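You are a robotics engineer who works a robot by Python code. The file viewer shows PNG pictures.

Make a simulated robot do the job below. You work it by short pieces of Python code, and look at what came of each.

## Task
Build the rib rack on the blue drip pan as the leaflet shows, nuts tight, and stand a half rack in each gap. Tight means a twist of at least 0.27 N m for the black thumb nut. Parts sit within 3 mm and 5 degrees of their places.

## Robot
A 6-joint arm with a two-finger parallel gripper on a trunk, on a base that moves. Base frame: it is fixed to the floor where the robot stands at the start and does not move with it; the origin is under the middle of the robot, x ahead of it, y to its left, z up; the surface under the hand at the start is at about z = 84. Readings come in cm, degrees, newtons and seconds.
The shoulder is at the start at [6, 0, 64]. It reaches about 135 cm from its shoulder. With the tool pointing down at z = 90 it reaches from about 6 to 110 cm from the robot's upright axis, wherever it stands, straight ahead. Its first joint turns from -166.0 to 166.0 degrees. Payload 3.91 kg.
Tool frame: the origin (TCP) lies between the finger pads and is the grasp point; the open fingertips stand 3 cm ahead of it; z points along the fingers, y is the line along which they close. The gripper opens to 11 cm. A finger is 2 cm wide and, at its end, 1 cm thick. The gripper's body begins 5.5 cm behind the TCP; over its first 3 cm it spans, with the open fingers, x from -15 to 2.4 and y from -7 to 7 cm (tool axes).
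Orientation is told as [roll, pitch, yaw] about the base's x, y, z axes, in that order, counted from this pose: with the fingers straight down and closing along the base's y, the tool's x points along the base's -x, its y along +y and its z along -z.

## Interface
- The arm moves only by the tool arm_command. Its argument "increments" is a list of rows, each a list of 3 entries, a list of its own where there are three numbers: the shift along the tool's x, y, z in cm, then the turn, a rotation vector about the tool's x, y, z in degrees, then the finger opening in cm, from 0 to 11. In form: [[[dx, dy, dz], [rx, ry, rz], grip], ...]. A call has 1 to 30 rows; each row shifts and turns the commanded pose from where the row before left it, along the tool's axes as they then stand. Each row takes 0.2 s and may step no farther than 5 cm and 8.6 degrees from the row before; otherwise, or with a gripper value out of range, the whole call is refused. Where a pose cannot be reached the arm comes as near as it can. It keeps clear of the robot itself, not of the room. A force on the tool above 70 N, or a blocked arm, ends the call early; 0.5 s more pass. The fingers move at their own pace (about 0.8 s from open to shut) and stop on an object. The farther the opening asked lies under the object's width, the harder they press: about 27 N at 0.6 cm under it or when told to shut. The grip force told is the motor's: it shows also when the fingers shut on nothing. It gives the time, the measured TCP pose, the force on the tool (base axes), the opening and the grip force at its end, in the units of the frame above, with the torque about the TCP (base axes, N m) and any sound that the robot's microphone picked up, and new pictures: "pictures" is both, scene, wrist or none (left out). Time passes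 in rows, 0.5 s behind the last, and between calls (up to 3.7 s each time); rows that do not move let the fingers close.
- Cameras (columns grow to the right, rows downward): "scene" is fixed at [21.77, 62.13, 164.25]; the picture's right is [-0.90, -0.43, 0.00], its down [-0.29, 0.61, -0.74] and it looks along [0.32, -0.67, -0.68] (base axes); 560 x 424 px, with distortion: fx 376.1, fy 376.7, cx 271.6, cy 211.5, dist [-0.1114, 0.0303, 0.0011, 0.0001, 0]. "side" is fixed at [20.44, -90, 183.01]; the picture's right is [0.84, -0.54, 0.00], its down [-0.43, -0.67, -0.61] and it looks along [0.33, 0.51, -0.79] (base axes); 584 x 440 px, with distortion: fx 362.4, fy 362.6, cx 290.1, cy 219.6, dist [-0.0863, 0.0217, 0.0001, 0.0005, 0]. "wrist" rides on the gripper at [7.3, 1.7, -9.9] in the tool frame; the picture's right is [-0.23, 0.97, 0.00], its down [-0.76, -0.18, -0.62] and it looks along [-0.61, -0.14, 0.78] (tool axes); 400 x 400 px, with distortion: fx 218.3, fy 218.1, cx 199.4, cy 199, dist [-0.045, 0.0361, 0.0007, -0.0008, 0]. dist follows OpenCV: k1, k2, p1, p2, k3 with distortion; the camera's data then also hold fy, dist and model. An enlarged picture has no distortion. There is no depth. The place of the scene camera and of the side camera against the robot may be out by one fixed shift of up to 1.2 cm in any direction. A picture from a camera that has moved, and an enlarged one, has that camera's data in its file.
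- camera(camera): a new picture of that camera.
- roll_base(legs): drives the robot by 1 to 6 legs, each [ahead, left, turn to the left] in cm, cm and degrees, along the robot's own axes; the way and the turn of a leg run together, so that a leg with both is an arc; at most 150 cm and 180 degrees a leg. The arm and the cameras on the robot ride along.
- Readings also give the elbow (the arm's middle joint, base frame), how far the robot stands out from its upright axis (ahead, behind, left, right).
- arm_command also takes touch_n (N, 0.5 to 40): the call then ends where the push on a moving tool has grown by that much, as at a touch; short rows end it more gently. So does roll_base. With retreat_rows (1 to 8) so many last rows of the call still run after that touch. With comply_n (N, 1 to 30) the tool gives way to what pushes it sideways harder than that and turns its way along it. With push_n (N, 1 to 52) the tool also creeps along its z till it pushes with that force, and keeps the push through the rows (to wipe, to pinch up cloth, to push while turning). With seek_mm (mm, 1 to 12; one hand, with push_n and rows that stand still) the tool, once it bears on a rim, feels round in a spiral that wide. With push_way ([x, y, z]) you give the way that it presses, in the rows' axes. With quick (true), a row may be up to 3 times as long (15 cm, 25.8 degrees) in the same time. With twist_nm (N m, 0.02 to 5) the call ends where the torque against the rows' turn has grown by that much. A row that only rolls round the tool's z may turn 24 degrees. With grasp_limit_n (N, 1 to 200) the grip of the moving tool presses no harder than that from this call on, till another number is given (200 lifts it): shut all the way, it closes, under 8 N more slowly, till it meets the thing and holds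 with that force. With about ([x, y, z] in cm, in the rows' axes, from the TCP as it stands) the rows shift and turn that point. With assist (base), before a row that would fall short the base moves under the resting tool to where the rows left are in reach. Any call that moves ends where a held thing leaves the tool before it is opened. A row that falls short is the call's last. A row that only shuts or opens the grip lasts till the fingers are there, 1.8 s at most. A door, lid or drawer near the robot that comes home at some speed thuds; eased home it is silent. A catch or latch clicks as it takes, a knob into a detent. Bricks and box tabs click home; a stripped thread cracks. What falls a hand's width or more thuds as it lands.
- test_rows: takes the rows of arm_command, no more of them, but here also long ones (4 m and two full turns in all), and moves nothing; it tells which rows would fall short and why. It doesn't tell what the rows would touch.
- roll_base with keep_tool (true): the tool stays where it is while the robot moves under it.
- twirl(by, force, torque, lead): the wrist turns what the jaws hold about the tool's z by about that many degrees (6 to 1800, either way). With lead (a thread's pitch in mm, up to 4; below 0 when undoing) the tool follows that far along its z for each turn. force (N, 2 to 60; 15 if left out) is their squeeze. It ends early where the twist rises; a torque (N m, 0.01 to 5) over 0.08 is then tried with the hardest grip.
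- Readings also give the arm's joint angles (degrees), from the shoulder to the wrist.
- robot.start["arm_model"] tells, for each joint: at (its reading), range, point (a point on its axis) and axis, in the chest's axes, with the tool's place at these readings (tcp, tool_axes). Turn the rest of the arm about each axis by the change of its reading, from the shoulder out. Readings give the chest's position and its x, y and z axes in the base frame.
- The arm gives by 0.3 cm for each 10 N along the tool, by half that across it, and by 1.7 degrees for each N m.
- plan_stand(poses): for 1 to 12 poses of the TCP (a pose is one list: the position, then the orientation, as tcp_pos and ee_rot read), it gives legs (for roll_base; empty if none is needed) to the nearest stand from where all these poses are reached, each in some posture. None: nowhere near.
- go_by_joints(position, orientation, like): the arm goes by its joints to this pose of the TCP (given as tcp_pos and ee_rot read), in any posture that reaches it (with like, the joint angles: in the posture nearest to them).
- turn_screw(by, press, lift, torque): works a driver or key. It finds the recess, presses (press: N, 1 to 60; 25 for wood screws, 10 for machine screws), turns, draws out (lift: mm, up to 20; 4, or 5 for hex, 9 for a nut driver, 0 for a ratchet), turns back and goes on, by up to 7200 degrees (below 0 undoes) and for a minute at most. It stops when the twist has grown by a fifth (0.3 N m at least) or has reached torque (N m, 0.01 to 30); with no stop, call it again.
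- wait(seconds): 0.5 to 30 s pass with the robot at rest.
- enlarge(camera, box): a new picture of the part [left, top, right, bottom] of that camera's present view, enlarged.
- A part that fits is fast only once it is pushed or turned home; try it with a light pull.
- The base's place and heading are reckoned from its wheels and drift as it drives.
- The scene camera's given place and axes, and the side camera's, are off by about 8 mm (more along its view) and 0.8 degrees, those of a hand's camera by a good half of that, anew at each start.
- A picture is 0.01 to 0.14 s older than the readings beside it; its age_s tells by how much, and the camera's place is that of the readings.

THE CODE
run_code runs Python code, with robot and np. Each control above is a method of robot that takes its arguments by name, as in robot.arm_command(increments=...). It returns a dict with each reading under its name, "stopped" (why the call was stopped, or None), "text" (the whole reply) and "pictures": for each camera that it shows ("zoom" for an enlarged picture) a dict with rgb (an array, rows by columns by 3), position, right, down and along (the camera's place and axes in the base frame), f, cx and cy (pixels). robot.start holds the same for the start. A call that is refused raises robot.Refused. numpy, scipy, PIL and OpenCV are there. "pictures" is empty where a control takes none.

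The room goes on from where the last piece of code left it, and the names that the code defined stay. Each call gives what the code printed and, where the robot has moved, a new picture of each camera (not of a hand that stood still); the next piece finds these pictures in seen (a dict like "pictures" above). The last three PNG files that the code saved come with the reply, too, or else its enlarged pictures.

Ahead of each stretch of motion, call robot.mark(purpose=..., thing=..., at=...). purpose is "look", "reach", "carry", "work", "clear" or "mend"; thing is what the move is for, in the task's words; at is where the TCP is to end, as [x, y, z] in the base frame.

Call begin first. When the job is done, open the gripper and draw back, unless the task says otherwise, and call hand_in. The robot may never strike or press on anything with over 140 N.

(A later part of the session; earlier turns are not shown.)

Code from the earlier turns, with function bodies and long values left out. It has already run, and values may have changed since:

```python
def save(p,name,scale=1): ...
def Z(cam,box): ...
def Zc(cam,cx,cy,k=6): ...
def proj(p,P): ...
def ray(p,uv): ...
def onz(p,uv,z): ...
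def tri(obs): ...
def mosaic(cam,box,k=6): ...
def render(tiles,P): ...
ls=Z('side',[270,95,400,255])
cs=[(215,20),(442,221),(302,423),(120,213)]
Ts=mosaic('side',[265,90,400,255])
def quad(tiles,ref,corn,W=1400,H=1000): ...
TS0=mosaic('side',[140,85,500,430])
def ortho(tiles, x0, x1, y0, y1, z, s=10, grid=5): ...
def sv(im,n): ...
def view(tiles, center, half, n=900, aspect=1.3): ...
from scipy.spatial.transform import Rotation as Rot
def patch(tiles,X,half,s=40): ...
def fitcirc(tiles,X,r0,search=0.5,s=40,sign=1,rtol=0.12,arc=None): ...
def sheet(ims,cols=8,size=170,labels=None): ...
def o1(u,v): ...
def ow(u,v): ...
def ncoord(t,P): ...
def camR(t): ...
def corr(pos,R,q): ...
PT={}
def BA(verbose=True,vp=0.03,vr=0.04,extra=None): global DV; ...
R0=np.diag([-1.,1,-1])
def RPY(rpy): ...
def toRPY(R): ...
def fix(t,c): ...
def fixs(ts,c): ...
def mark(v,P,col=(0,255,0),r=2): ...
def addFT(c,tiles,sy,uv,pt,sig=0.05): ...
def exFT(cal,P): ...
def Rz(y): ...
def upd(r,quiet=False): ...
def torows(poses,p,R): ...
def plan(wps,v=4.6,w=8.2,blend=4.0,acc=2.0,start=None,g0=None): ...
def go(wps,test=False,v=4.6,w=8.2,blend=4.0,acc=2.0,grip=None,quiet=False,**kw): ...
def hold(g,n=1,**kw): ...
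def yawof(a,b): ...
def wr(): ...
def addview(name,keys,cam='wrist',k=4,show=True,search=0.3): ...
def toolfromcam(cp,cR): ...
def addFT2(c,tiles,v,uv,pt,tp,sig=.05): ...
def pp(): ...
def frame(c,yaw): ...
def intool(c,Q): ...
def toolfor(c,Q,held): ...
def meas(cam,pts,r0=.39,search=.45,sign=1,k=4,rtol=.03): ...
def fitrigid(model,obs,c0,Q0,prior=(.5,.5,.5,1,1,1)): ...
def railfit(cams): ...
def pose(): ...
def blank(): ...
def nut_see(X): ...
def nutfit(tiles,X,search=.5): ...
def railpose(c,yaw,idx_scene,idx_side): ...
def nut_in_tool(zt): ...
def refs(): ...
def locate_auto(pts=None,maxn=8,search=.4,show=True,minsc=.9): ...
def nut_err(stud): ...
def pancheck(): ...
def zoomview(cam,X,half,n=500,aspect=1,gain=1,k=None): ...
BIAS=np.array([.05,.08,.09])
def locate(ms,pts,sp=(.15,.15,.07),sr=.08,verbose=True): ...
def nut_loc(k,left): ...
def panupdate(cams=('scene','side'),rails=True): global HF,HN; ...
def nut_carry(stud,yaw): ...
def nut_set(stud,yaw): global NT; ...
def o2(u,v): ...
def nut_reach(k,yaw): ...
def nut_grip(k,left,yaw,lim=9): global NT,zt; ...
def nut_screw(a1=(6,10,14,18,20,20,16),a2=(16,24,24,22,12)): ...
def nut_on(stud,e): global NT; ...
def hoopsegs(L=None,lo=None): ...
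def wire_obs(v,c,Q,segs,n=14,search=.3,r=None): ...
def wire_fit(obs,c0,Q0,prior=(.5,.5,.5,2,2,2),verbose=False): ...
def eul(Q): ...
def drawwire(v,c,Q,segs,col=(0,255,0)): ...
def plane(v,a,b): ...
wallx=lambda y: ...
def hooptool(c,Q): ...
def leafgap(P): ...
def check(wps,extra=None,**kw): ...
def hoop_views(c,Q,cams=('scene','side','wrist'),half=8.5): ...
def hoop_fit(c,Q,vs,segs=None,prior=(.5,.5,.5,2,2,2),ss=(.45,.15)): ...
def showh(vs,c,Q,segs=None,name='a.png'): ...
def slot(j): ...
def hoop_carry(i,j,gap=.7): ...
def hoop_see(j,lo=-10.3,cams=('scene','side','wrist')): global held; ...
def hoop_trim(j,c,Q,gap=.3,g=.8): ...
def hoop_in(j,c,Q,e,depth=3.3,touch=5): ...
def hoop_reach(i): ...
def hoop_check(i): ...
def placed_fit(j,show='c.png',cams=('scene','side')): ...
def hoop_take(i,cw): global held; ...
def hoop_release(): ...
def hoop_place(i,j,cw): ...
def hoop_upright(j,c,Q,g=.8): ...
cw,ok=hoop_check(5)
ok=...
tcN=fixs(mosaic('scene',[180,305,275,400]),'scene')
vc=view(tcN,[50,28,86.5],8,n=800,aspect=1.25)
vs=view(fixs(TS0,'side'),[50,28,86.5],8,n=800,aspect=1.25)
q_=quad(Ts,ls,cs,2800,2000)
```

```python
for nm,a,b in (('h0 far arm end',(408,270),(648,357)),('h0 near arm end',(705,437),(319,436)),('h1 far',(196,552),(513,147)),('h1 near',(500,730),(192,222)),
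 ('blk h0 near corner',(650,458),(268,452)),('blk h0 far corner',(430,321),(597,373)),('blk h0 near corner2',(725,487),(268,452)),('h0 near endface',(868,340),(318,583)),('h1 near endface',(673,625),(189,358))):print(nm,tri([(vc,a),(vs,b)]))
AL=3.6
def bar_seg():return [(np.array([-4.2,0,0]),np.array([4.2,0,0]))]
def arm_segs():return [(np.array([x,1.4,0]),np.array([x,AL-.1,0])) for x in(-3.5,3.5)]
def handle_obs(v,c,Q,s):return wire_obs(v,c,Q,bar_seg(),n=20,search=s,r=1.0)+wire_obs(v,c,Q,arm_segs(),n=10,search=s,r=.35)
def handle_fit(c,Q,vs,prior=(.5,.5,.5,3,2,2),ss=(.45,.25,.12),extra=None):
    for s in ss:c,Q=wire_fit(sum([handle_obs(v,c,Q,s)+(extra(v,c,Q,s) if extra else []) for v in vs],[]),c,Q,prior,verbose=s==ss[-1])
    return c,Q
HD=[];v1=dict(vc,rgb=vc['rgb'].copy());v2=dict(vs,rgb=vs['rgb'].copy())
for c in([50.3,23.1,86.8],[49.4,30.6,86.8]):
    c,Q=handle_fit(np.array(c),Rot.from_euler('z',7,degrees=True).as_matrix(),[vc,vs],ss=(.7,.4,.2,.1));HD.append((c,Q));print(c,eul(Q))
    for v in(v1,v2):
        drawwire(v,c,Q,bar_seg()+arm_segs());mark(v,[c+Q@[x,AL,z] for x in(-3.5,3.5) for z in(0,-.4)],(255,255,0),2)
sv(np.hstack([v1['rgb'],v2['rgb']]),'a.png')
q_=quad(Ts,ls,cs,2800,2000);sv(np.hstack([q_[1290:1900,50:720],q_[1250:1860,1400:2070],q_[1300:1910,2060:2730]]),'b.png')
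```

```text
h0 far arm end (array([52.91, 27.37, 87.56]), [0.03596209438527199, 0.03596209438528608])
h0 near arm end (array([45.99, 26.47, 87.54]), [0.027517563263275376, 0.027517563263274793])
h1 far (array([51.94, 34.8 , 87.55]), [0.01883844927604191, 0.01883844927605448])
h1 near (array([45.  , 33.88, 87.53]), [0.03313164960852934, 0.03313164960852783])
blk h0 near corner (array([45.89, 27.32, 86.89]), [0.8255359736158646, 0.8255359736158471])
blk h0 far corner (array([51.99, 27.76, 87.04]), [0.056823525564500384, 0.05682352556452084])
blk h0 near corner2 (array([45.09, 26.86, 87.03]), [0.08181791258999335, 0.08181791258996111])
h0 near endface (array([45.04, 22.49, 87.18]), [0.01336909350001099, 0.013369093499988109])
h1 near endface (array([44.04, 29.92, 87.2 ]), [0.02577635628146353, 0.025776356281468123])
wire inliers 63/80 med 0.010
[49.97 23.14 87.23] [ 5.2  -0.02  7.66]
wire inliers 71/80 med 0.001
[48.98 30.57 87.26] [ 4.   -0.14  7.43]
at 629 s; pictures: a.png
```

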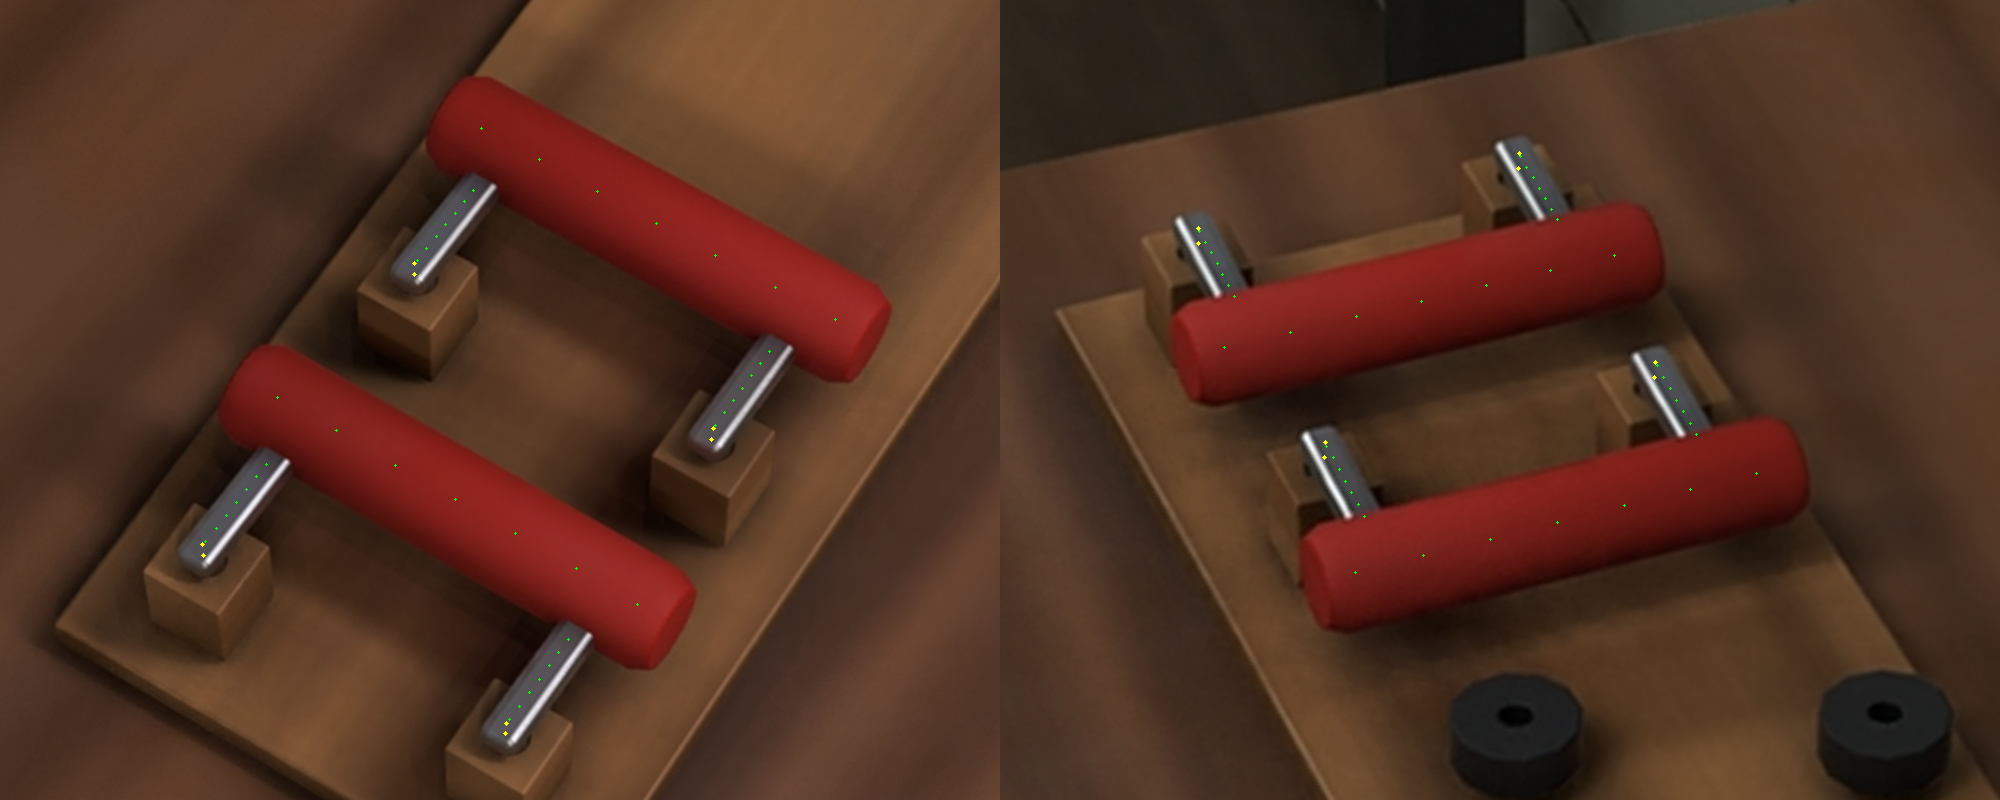

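```python
sv(np.hstack([q_[1290:1900,50:700],q_[1250:1860,1400:2050],q_[1300:1910,2080:2730]]),'b.png')
HD[0]=(np.array([49.96,23.14,87.22]),Rot.from_euler('xyz',[4.3,0,7.55],degrees=True).as_matrix())
HD[1]=(np.array([48.97,30.57,87.24]),Rot.from_euler('xyz',[4.2,0,7.45],degrees=True).as_matrix())
hoop_release()
c,Q=HD[0];Rg=Q@R0;hB=np.array([0,0,2.0]);q=c-Rg@hB-BIAS;p,R=pose()
robot.mark(purpose='reach',thing='red handle',at=[float(x) for x in q])
wps=[(p-R@[0,0,5],R,2.6),(q+[-1,-4,10],Rg,3.8),(q-Rg@[0,0,2.8],Rg,3.8)];kw=dict(v=4.6,blend=[2.5,5],acc=2.8)
check(wps,**kw);go(wps,**kw);pp()
def handle_views(c,Q,cams=('scene','side','wrist')):
    return [zoomview(cam,c+Q@[0,1.8,-.6],5.5*(1.2 if cam=='wrist' else 1),n=640,aspect=1,k=3 if cam=='wrist' else 6) for cam in cams]
vs=handle_views(c,Q);cw,Qw=handle_fit(c,Q,vs[2:],prior=(.2,.3,.1,.3,.15,.2));print(cw,eul(Qw));showh(vs,cw,Qw,bar_seg()+arm_segs())
```

```text
13 rows; leaflet gap 22.1 wall gap 26.0 hand low 97.0
t 633.1 p [49.95, 22.77, 91.95] rot [4.1, 0.4, 7.5] F [0.5, 0.8, 0.6] T [0.0, 0.03, 0.01] gap 3.81 0.0 j [-25.9, -9.3, 0.0, 115.3, 4.1, 72.9, 17.2] stop None ["joints allow a turn about the tool's z of: [150.0, -190.0]", 'stops so far: 1, the hardest at 107 N']
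pose [49.9  22.76 91.91] [4.11 0.37 7.53]
wire inliers 33/40 med 0.003
[49.8  22.94 86.95] [4.28 0.01 7.7 ]
at 633 s; pictures: scene, wrist, side, b.png, a.png
```

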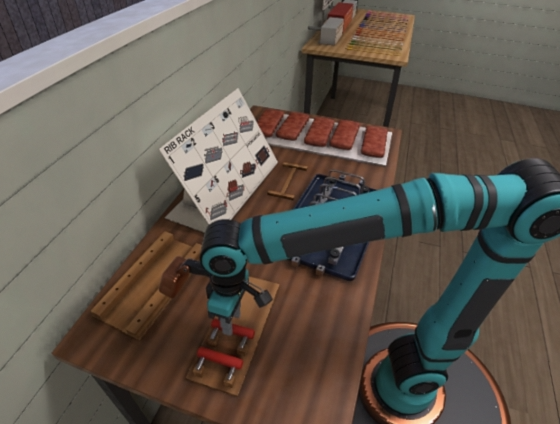

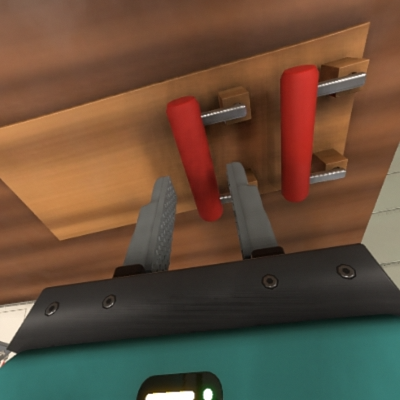

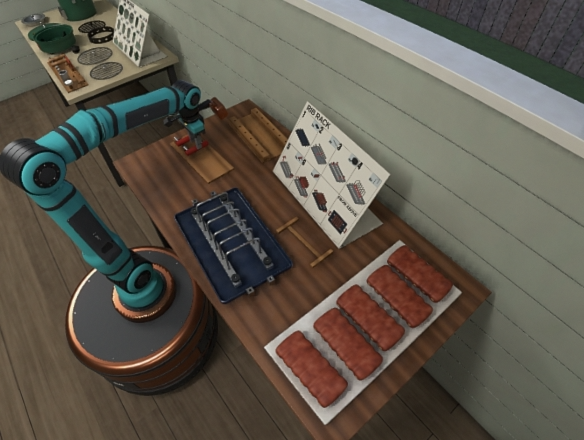

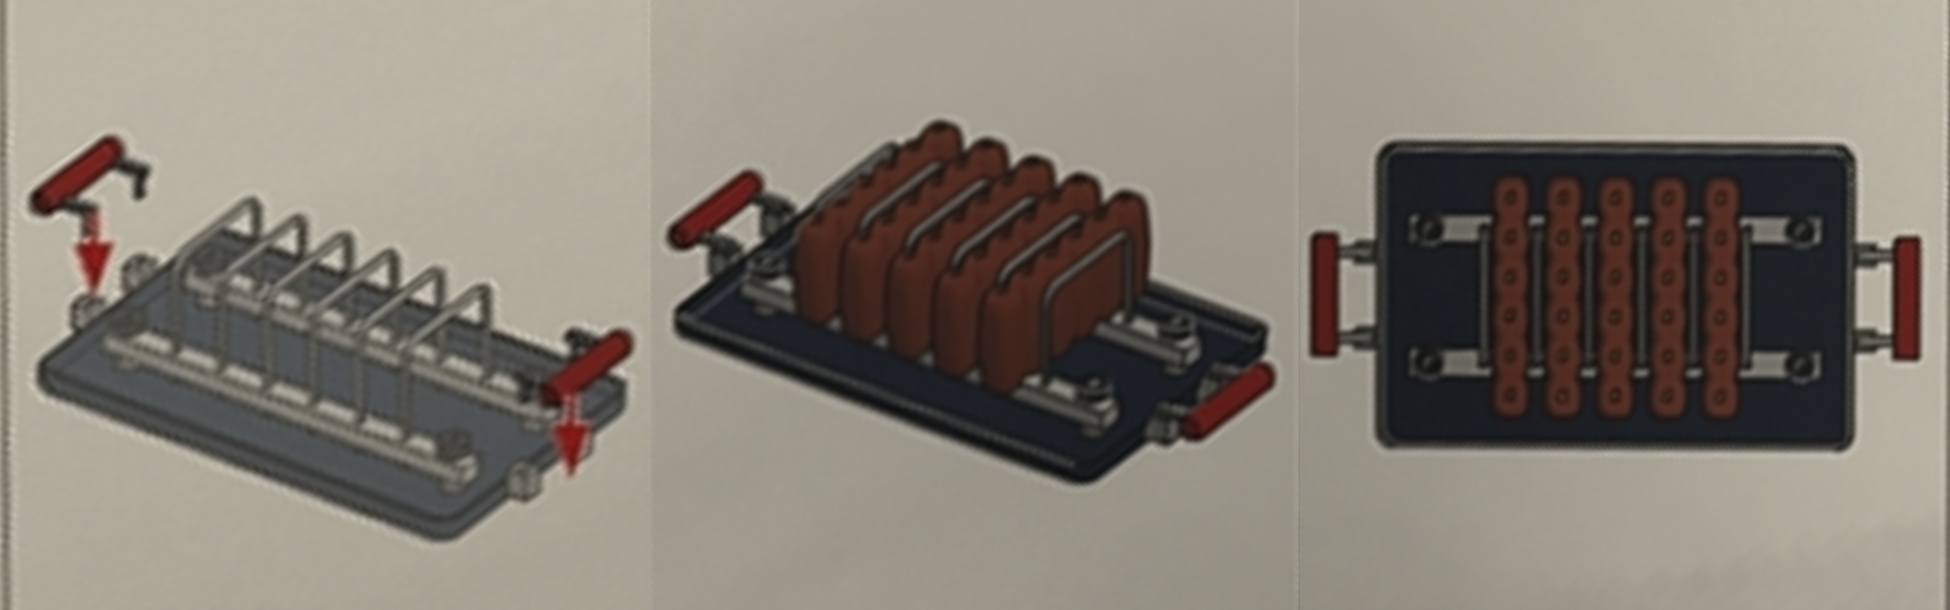

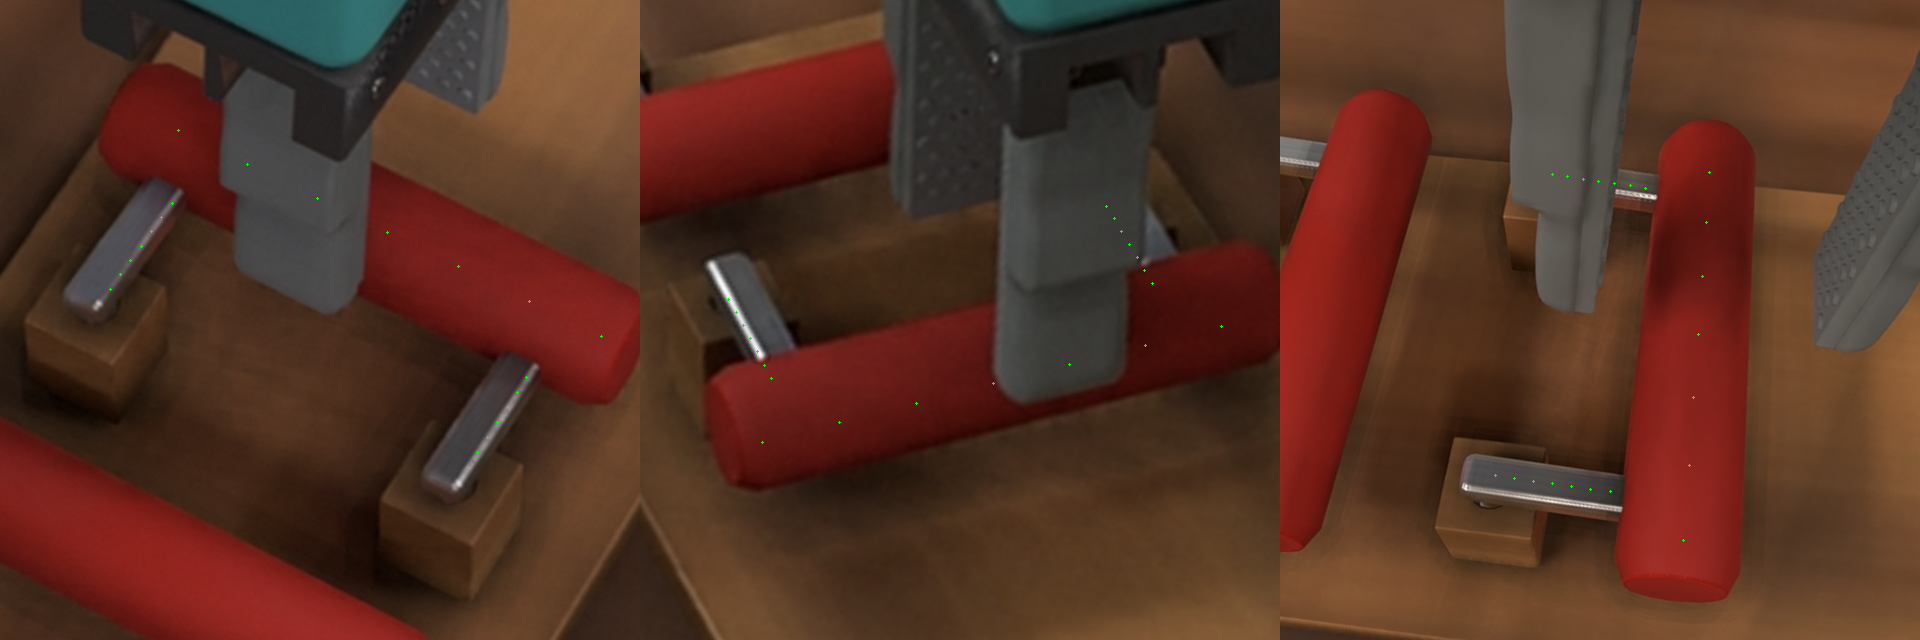

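```python
panupdate(rails=False)
PL=2.2
def socket(side):
    a,b=(PT['lugRN'],PT['lugRF']) if side=='R' else (PT['lugLF'],PT['lugLN'])
    return (a+b)/2,Rot.from_euler('z',yawof(a,b),degrees=True).as_matrix(),a,b
w=robot.camera(camera='wrist')['pictures']['wrist'];a,A=toolfromcam(w['position'],camR(w))
p,R=pose();d=(cw*[1,1,0]+[0,0,87.08])-(a+A@hB);print(d)
go([(p+d,R,3.5)],v=1.4,acc=1.5,quiet=True);hold(0);p,R=pose()
hh=R.T@(c-(p+BIAS));hh[1]=0;held=(hh,R.T@Q);print(hh)
cs_,Qs,_,_=socket('R');q,Rq=toolfor(cs_+Qs@[0,-AL,PL+.8]-BIAS,Qs,held);print(q,toRPY(Rq))
robot.mark(purpose='carry',thing='handle into the right sockets',at=[float(q[0]),float(q[1]),float(q[2]-2.6)])
wps=[(p+Q@[0,0,5],R,0),([46,4,102.6],Rq,0),([q[0],q[1],102.6],Rq,0),(q,Rq,0)];kw=dict(v=4.6,blend=[2,6,5],acc=3.2)
rows,out=plan(wps,**kw);print(np.array([o[0] for o in out])[::2]);check(wps,**kw)
```

```text
pan moved [-0.  0.  0.] 7 0.01848528258190152
[-0.02  0.06 -2.8 ]
t 635.1 p [49.94, 22.8, 89.08] rot [4.1, 0.4, 7.5] F [0.5, -0.8, 0.5] T [0.0, -0.01, -0.01] gap 2.06 26.8 j [-25.8, -8.6, 0.0, 117.8, 4.1, 69.7, 16.9] stop None ['mean force: [-0.19, 0.07, 0.37]', "joints allow a turn about the tool's z of: [150.0, -190.0]", 'stops so far: 1, the hardest at 107 N']
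[-0.04  0.    1.88]
[ 40.93 -46.83  91.71] [-0.27  0.4  -0.6 ]
[[ 49.93  22.72  89.68]
 [ 49.72  21.25  94.44]
 [ 48.04  13.45  98.17]
 [ 46.41   5.5  101.55]
 [ 45.3   -3.04 102.6 ]
 [ 44.42 -11.84 102.6 ]
 [ 43.54 -20.65 102.6 ]
 [ 42.66 -29.45 102.6 ]
 [ 41.78 -38.26 102.6 ]
 [ 41.04 -45.7  101.23]
 [ 40.93 -46.83  94.48]
 [ 40.93 -46.83  91.71]]
23 rows; leaflet gap 18.7 wall gap 26.0 hand low 94.7
at 635 s; pictures: scene, wrist, side, a.png
```

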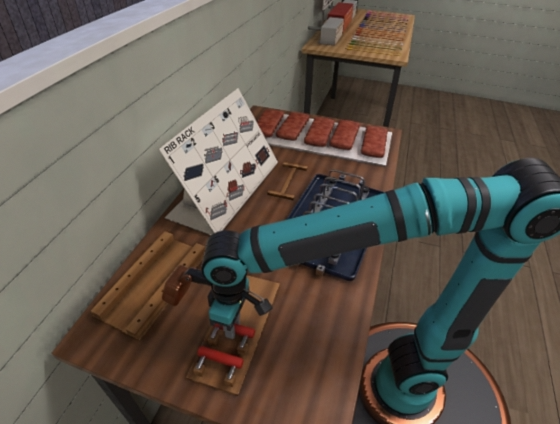

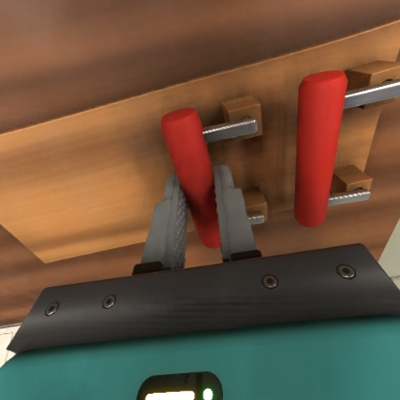

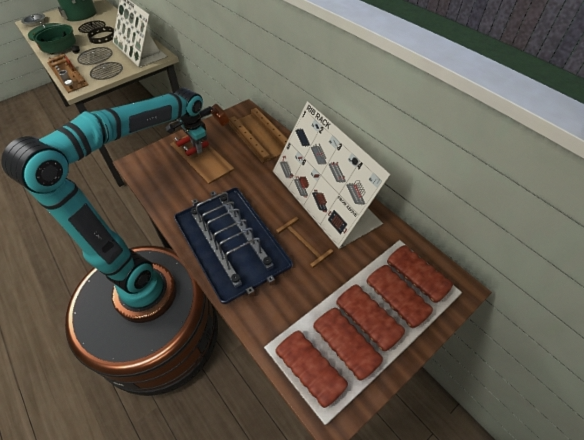

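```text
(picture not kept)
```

```python
q=q+[0,0,.35]
go([(p+Q@[0,0,5.8],R,0),([46,4,102.6],Rq,0),([q[0],q[1],102.6],Rq,0),(q,Rq,0)],**kw);pp()
def pin_segs():return [(np.array([x,AL,-.7]),np.array([x,AL,-1.6])) for x in(-3.5,3.5)]
def handle_see(side,pins=True,cams=('scene','side')):
    global held
    p,R=pose();c=p+BIAS+R@held[0];Q=R@held[1];vs=handle_views(c,Q)
    use=[v for v,n in zip(vs,('scene','side','wrist')) if n in cams]
    c,Q=handle_fit(c,Q,use,prior=(.4,.4,.3,1,.7,.7),extra=(lambda v,c,Q,s:wire_obs(v,c,Q,pin_segs(),n=6,search=s,r=.3)) if pins else None)
    held=(R.T@(c-p-BIAS),R.T@Q);cs_,Qs,a,b=socket(side)
    e=np.array([c+Q@[-3.5,AL,-PL]-a,c+Q@[3.5,AL,-PL]-b]);print('handle',c,eul(Q),'tips-holes',e[0],e[1])
    out=[]
    for v in vs:
        v=dict(v,rgb=v['rgb'].copy());drawwire(v,c,Q,bar_seg()+arm_segs());mark(v,[c+Q@[x,AL,z] for x in(-3.5,3.5) for z in(-1,-1.5,-2,-2.5)],(255,255,0),1);mark(v,[a,b],(255,0,255),1);out.append(v['rgb'])
    sv(np.hstack(out),'a.png');return c,Q,e,vs
c,Q,e,vs=handle_see('R',pins=False)
```

```text
t 640.6 p [41.21, -46.98, 91.95] rot [-0.1, 0.3, -0.4] F [0.2, -0.4, -1.0] T [0.03, -0.01, -0.01] gap 2.06 26.9 j [53.2, -0.1, 0.0, 106.1, -0.3, 74.0, -52.7] stop None ["joints allow a turn about the tool's z of: [220.0, -120.0]", 'stops so far: 1, the hardest at 107 N']
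pose [ 41.14 -46.99  91.87] [-0.09  0.33 -0.38]
wire inliers 55/80 med 0.011
handle [ 40.97 -46.88  90.17] [ 0.74 -0.6  -0.32] tips-holes [-0.02 -0.11  1.06] [-0.03 -0.09  1.13]
at 641 s; pictures: scene, wrist, side, a.png
```

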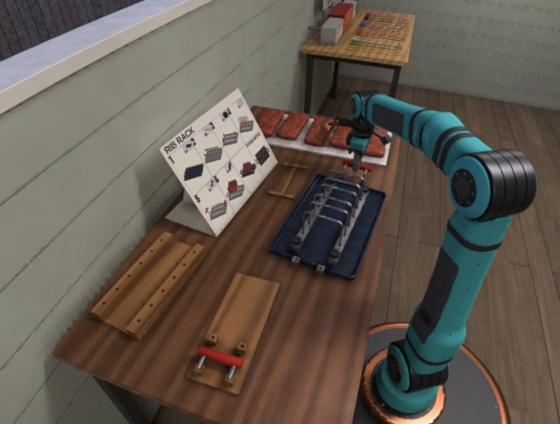

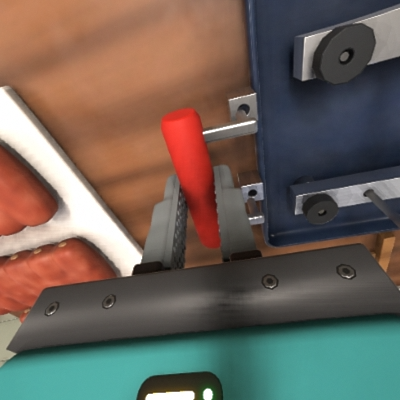

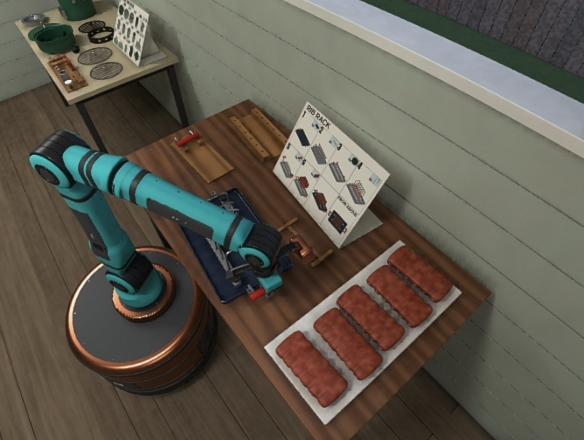

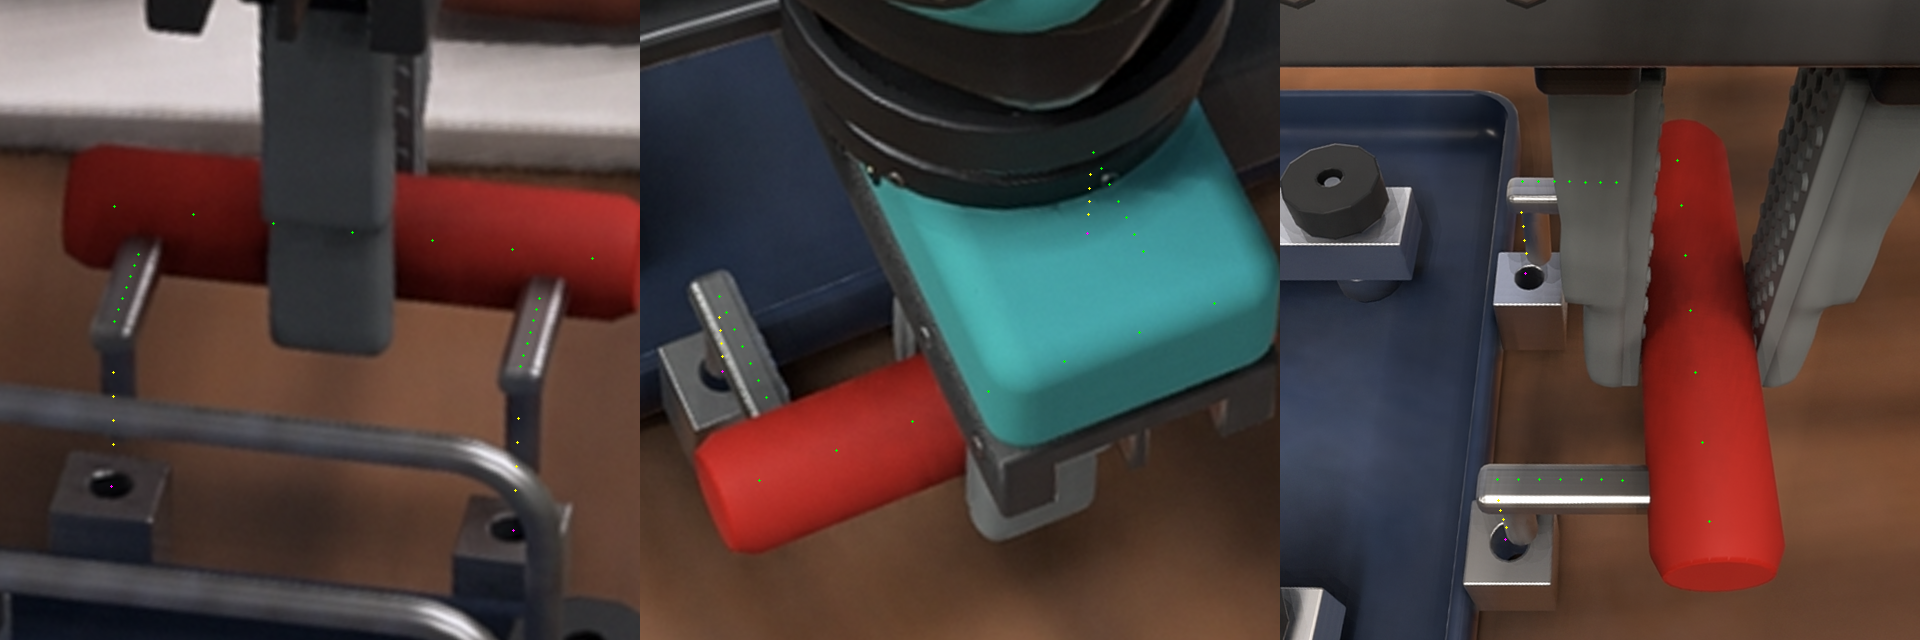

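```python
def anchored(v,pt,Rt):
    w=robot.camera(camera='wrist')['pictures']['wrist'];a,A=toolfromcam(w['position'],camR(w));M=Rt@A.T
    return dict(v,position=pt+M@(v['position']-a),right=M@v['right'],down=M@v['down'],along=M@v['along'])
def nuttops():return [PT[k]+[0,0,3.17] for k in('colLF','colLN','colRF','colRN')]
ms=meas('wrist',[PT['lugRN'],PT['lugRF']],.39,.5)+meas('wrist',nuttops()[2:],.33,.5,rtol=.04)
sv(sheet([m['im'] for m in ms],4,200,['%.2f %.2f'%(m['r'],m['sc']) for m in ms]),'b.png');print([m['P']-m['X'] for m in ms])
pt,Rt=locate(ms[:2],[m['X'] for m in ms[:2]])
vw=anchored(zoomview('wrist',c+Q@[0,3,-1.5],5,n=1000,aspect=.8,k=5),pt,Rt)
v=dict(vw,rgb=vw['rgb'].copy());drawwire(v,c,Q,bar_seg()+arm_segs());mark(v,[c+Q@[x,AL,z] for x in(-3.5,3.5) for z in(-1,-1.5,-2,-2.5)],(255,255,0),2);mark(v,[PT['lugRN'],PT['lugRF']],(255,0,255),2);sv(v['rgb'],'a.png')
```

```text
[array([-0.06, -0.07,  0.  ]), array([-0.16, -0.1 ,  0.  ]), array([-0.27, -0.22,  0.  ]), array([-0.05, -0.26,  0.  ])]
locate [-0.11 -0.03  0.   -0.   -0.    0.01] res [0.02 0.01]
at 641 s; pictures: b.png, a.png
```

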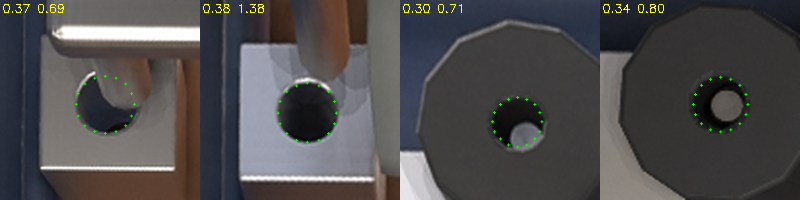

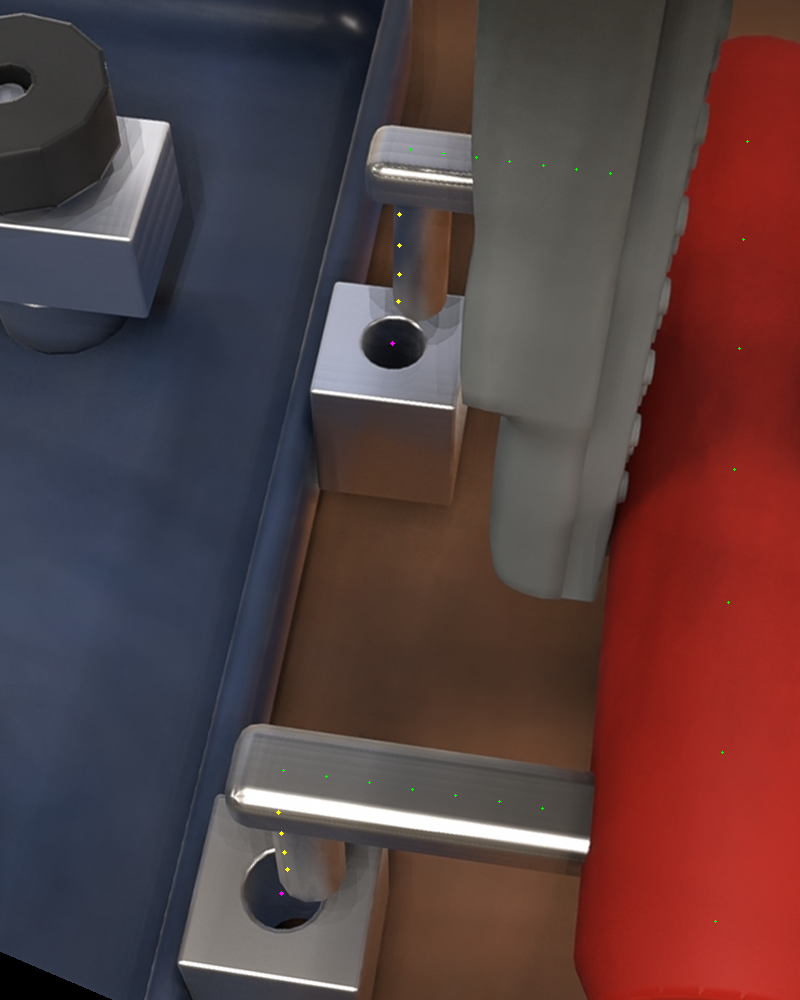

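```python
AL=3.4;PL=2.45
def pin_segs():return [(np.array([x,AL,-1.1]),np.array([x,AL,-2.1])) for x in(-3.5,3.5)]
def handle_see(side,pins=True,anchor=None,cams=('scene','side','wrist')):
    global held
    cs_,Qs,a,b=socket(side);p,R=pose();c=p+BIAS+R@held[0];Q=R@held[1];vs=handle_views(c,Q)
    ms=[m for m in meas('wrist',[a,b],.39,.45) if m and m['sc']>.9 and m['r']>.36]
    if anchor is not None: ms+=[m for m in meas('wrist',anchor,.33,.45,rtol=.03) if m and m['sc']>.75]
    pt,Rt=locate(ms,[m['X'] for m in ms]) if ms else (p+BIAS,R)
    vs[2]=anchored(vs[2],pt,Rt);c=pt+Rt@held[0]
    use=[v for v,n in zip(vs,('scene','side','wrist')) if n in cams and (n!='wrist' or ms)]
    c,Q=handle_fit(c,Q,use,prior=(.3,.3,.2,1,.5,.5),ss=(.3,.15,.08),extra=(lambda v,c,Q,s:wire_obs(v,c,Q,pin_segs(),n=8,search=s,r=.3)) if pins else None)
    held=(Rt.T@(c-pt),Rt.T@Q)
    e=np.array([c+Q@[-3.5,AL,-PL]-a,c+Q@[3.5,AL,-PL]-b]);print('handle',c,eul(Q),'tips-holes',e[0],e[1])
    out=[]
    for v in vs:
        v=dict(v,rgb=v['rgb'].copy());drawwire(v,c,Q,bar_seg()+arm_segs());mark(v,[c+Q@[x,AL,z] for x in(-3.5,3.5) for z in(-1,-1.5,-2,-PL)],(255,255,0),1);mark(v,[a,b],(255,0,255),1);out.append(v['rgb'])
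    sv(np.hstack(out),'a.png');return c,Q,e,vs
held=(Rt.T@(c-pt),Rt.T@Q)
c,Q,e,vs=handle_see('R')
p,R=pose();m=e.mean(0)
go([(p+np.r_[-m[:2]*.8,-(m[2]-.25)],R,0)],v=.35,acc=1)
c,Q,e,vs=handle_see('R')
```

```text
locate [-0.08 -0.01 -0.01 -0.    0.    0.  ] res [0.]
wire inliers 123/168 med 0.018
handle [ 40.94 -46.94  90.24] [ 1.19  0.39 -0.33] tips-holes [-0.08 -0.35  0.96] [-0.09 -0.33  0.91]
t 641.8 p [41.11, -46.55, 91.12] rot [-0.1, 0.4, -0.4] F [-0.2, 0.3, -0.5] T [0.03, 0.01, -0.01] gap 2.06 26.9 j [53.0, -0.2, 0.0, 107.1, -0.3, 73.1, -52.4] stop None ["joints allow a turn about the tool's z of: [220.0, -120.0]", 'stops so far: 1, the hardest at 107 N']
wire inliers 63/112 med 0.037
handle [ 40.92 -46.63  89.35] [ 1.87 -0.   -1.62] tips-holes [-0.01  0.07  0.09] [-0.02 -0.06  0.09]
at 642 s; pictures: scene, wrist, side, a.png
```

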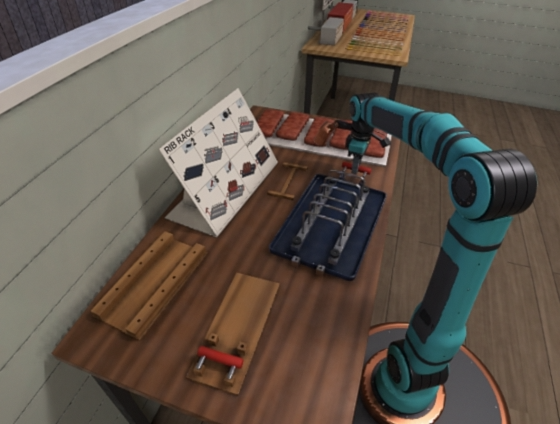

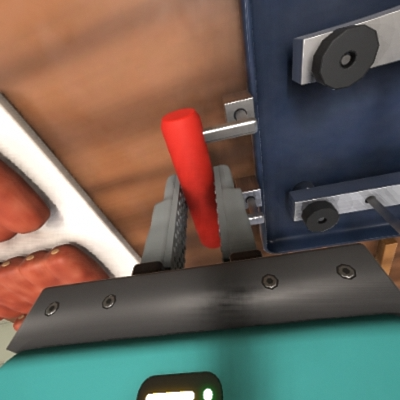

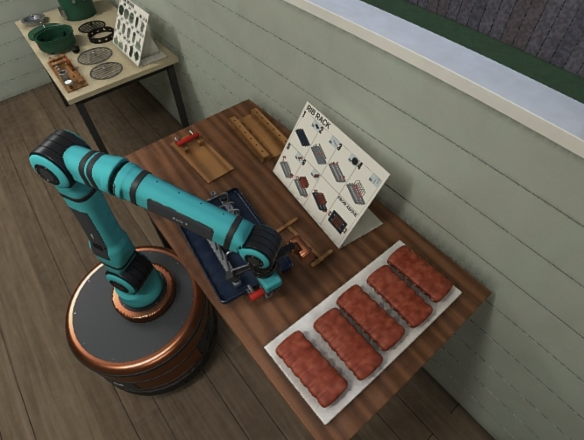

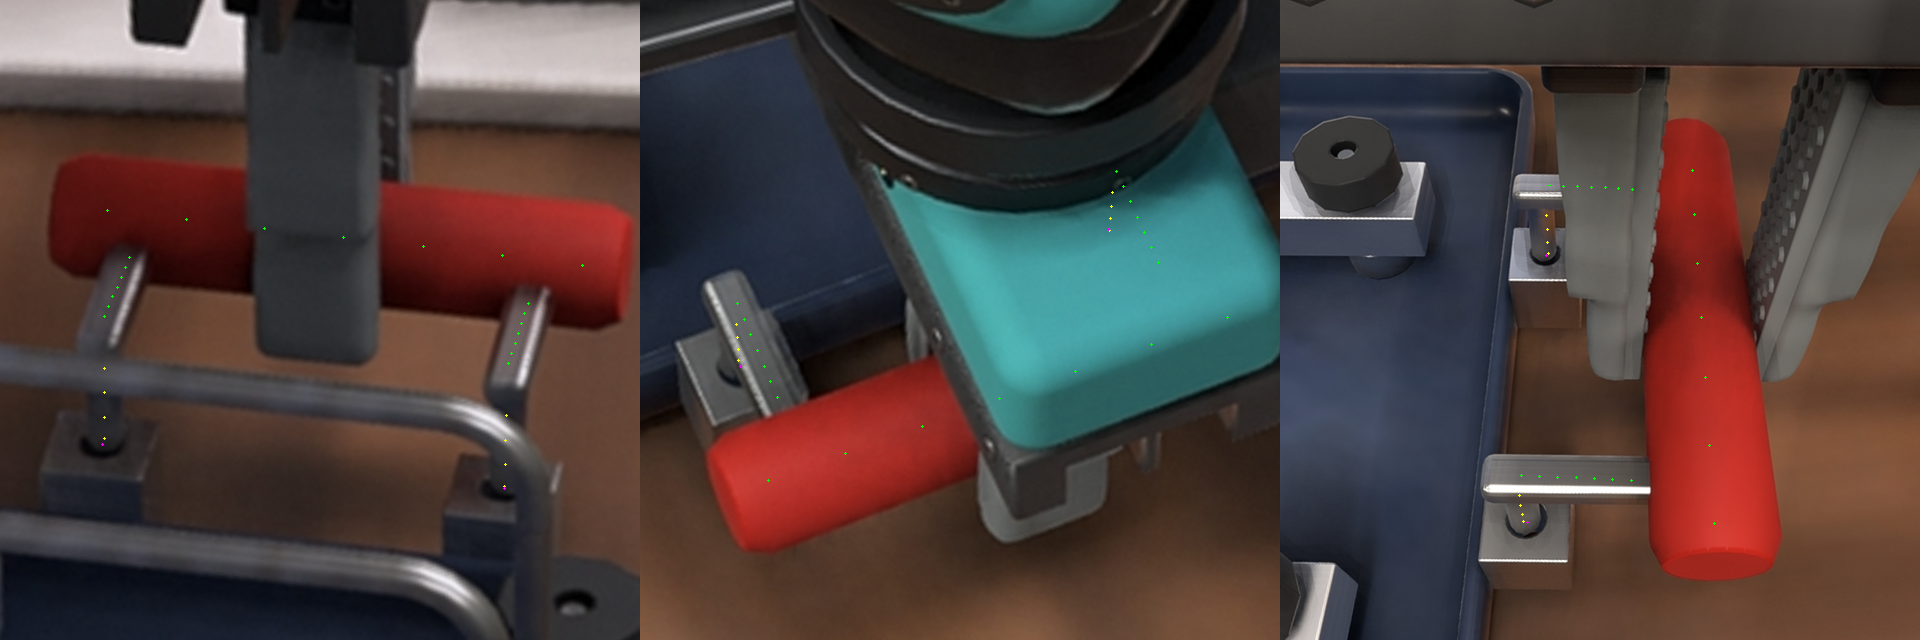

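```python
p,R=pose()
go([(p+[.02,0,-2.6],R,0)],v=.22,acc=1,touch_n=6);pp();print('down',p[2]-pose()[0][2])
c,Q,e,vs=handle_see('R',pins=False)
```

```text
t 644.9 p [41.1, -46.66, 89.11] rot [-0.1, 0.3, -0.6] F [4.2, -2.3, 2.0] T [-0.02, -0.02, -0.1] gap 2.06 26.6 j [53.0, 0.2, 0.0, 108.7, -0.2, 71.0, -52.4] stop stopped in row 13: the force on the tool changed by as much as was asked; the commanded pose now lies on the row's line, as far along as the tool got ["joints allow a turn about the tool's z of: [220.0, -120.0]", 'stops so far: 1, the hardest at 107 N', "stopped in row 13: the force on the tool changed by as much as was asked; the commanded pose now lies on the row's line, as far along as the tool got"]
pose [ 41.08 -46.58  89.08] [-0.03  0.27 -0.53]
down 1.9699042162656752
wire inliers 58/80 med 0.021
handle [ 40.87 -46.7   87.45] [ 2.01  0.94 -2.39] tips-holes [-0.04  0.05 -1.75] [-0.06 -0.18 -1.86]
at 645 s; pictures: scene, wrist, side, a.png
```

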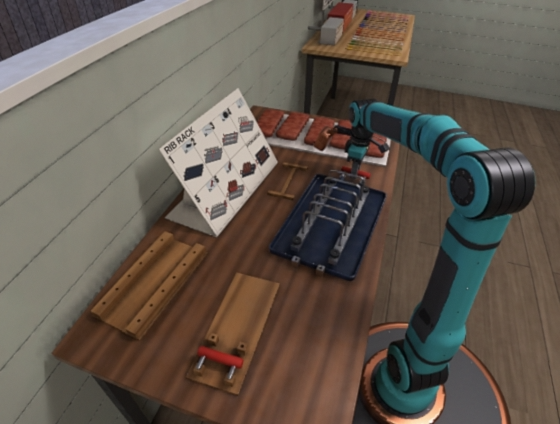

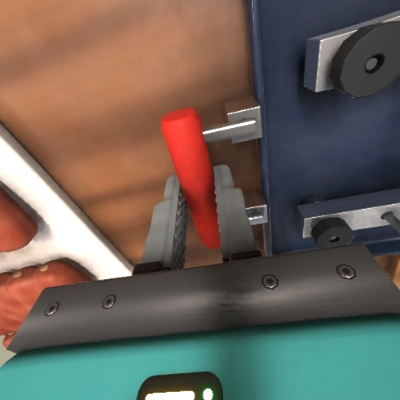

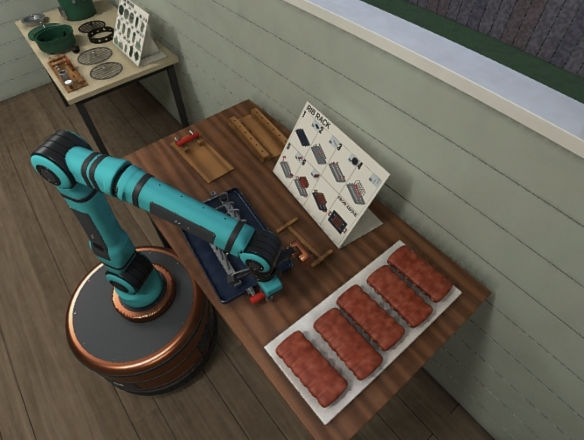

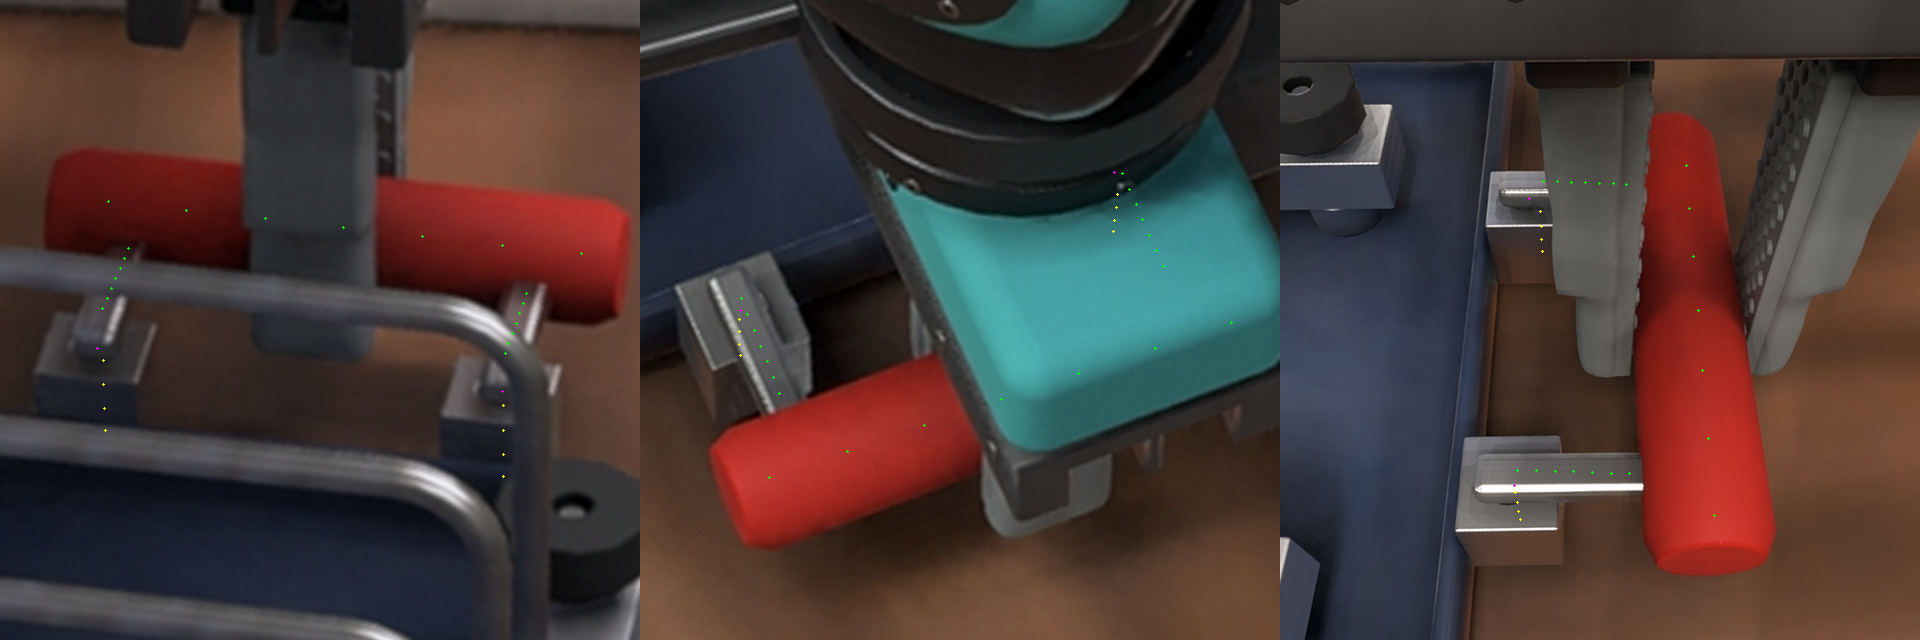

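```python
p,R=pose()
robot.mark(purpose='work',thing='press the handle home',at=[float(p[0]),float(p[1]),float(p[2]-.2)])
go([(p+[.07,-.04,-.05],R,0),(p+[.07,-.04,-.8],R,0)],v=.12,acc=1,blend=0,touch_n=10);pp();print('down',p[2]-pose()[0][2])
sv(np.hstack([zoomview(cam,X,1.8,n=500,gain=1.3)['rgb'] for cam,X in(('wrist',PT['lugRF']),('wrist',PT['lugRN']),('scene',PT['lugRF']))]),'a.png')
```

```text
t 646.5 p [41.12, -46.67, 89.1] rot [0.0, 0.4, -0.6] F [-1.1, -1.2, 2.3] T [0.06, -0.02, -0.04] gap 2.06 27.2 j [53.0, 0.3, 0.0, 108.7, -0.3, 71.1, -52.4] stop stopped in row 6: the force on the tool changed by as much as was asked; the commanded pose now lies on the row's line, as far along as the tool got ["joints allow a turn about the tool's z of: [220.0, -120.0]", 'stops so far: 1, the hardest at 107 N', "stopped in row 6: the force on the tool changed by as much as was asked; the commanded pose now lies on the row's line, as far along as the tool got"]
pose [ 41.08 -46.66  89.1 ] [ 0.03  0.39 -0.48]
down -0.015870476736623118
at 647 s; pictures: scene, wrist, side, a.png
```

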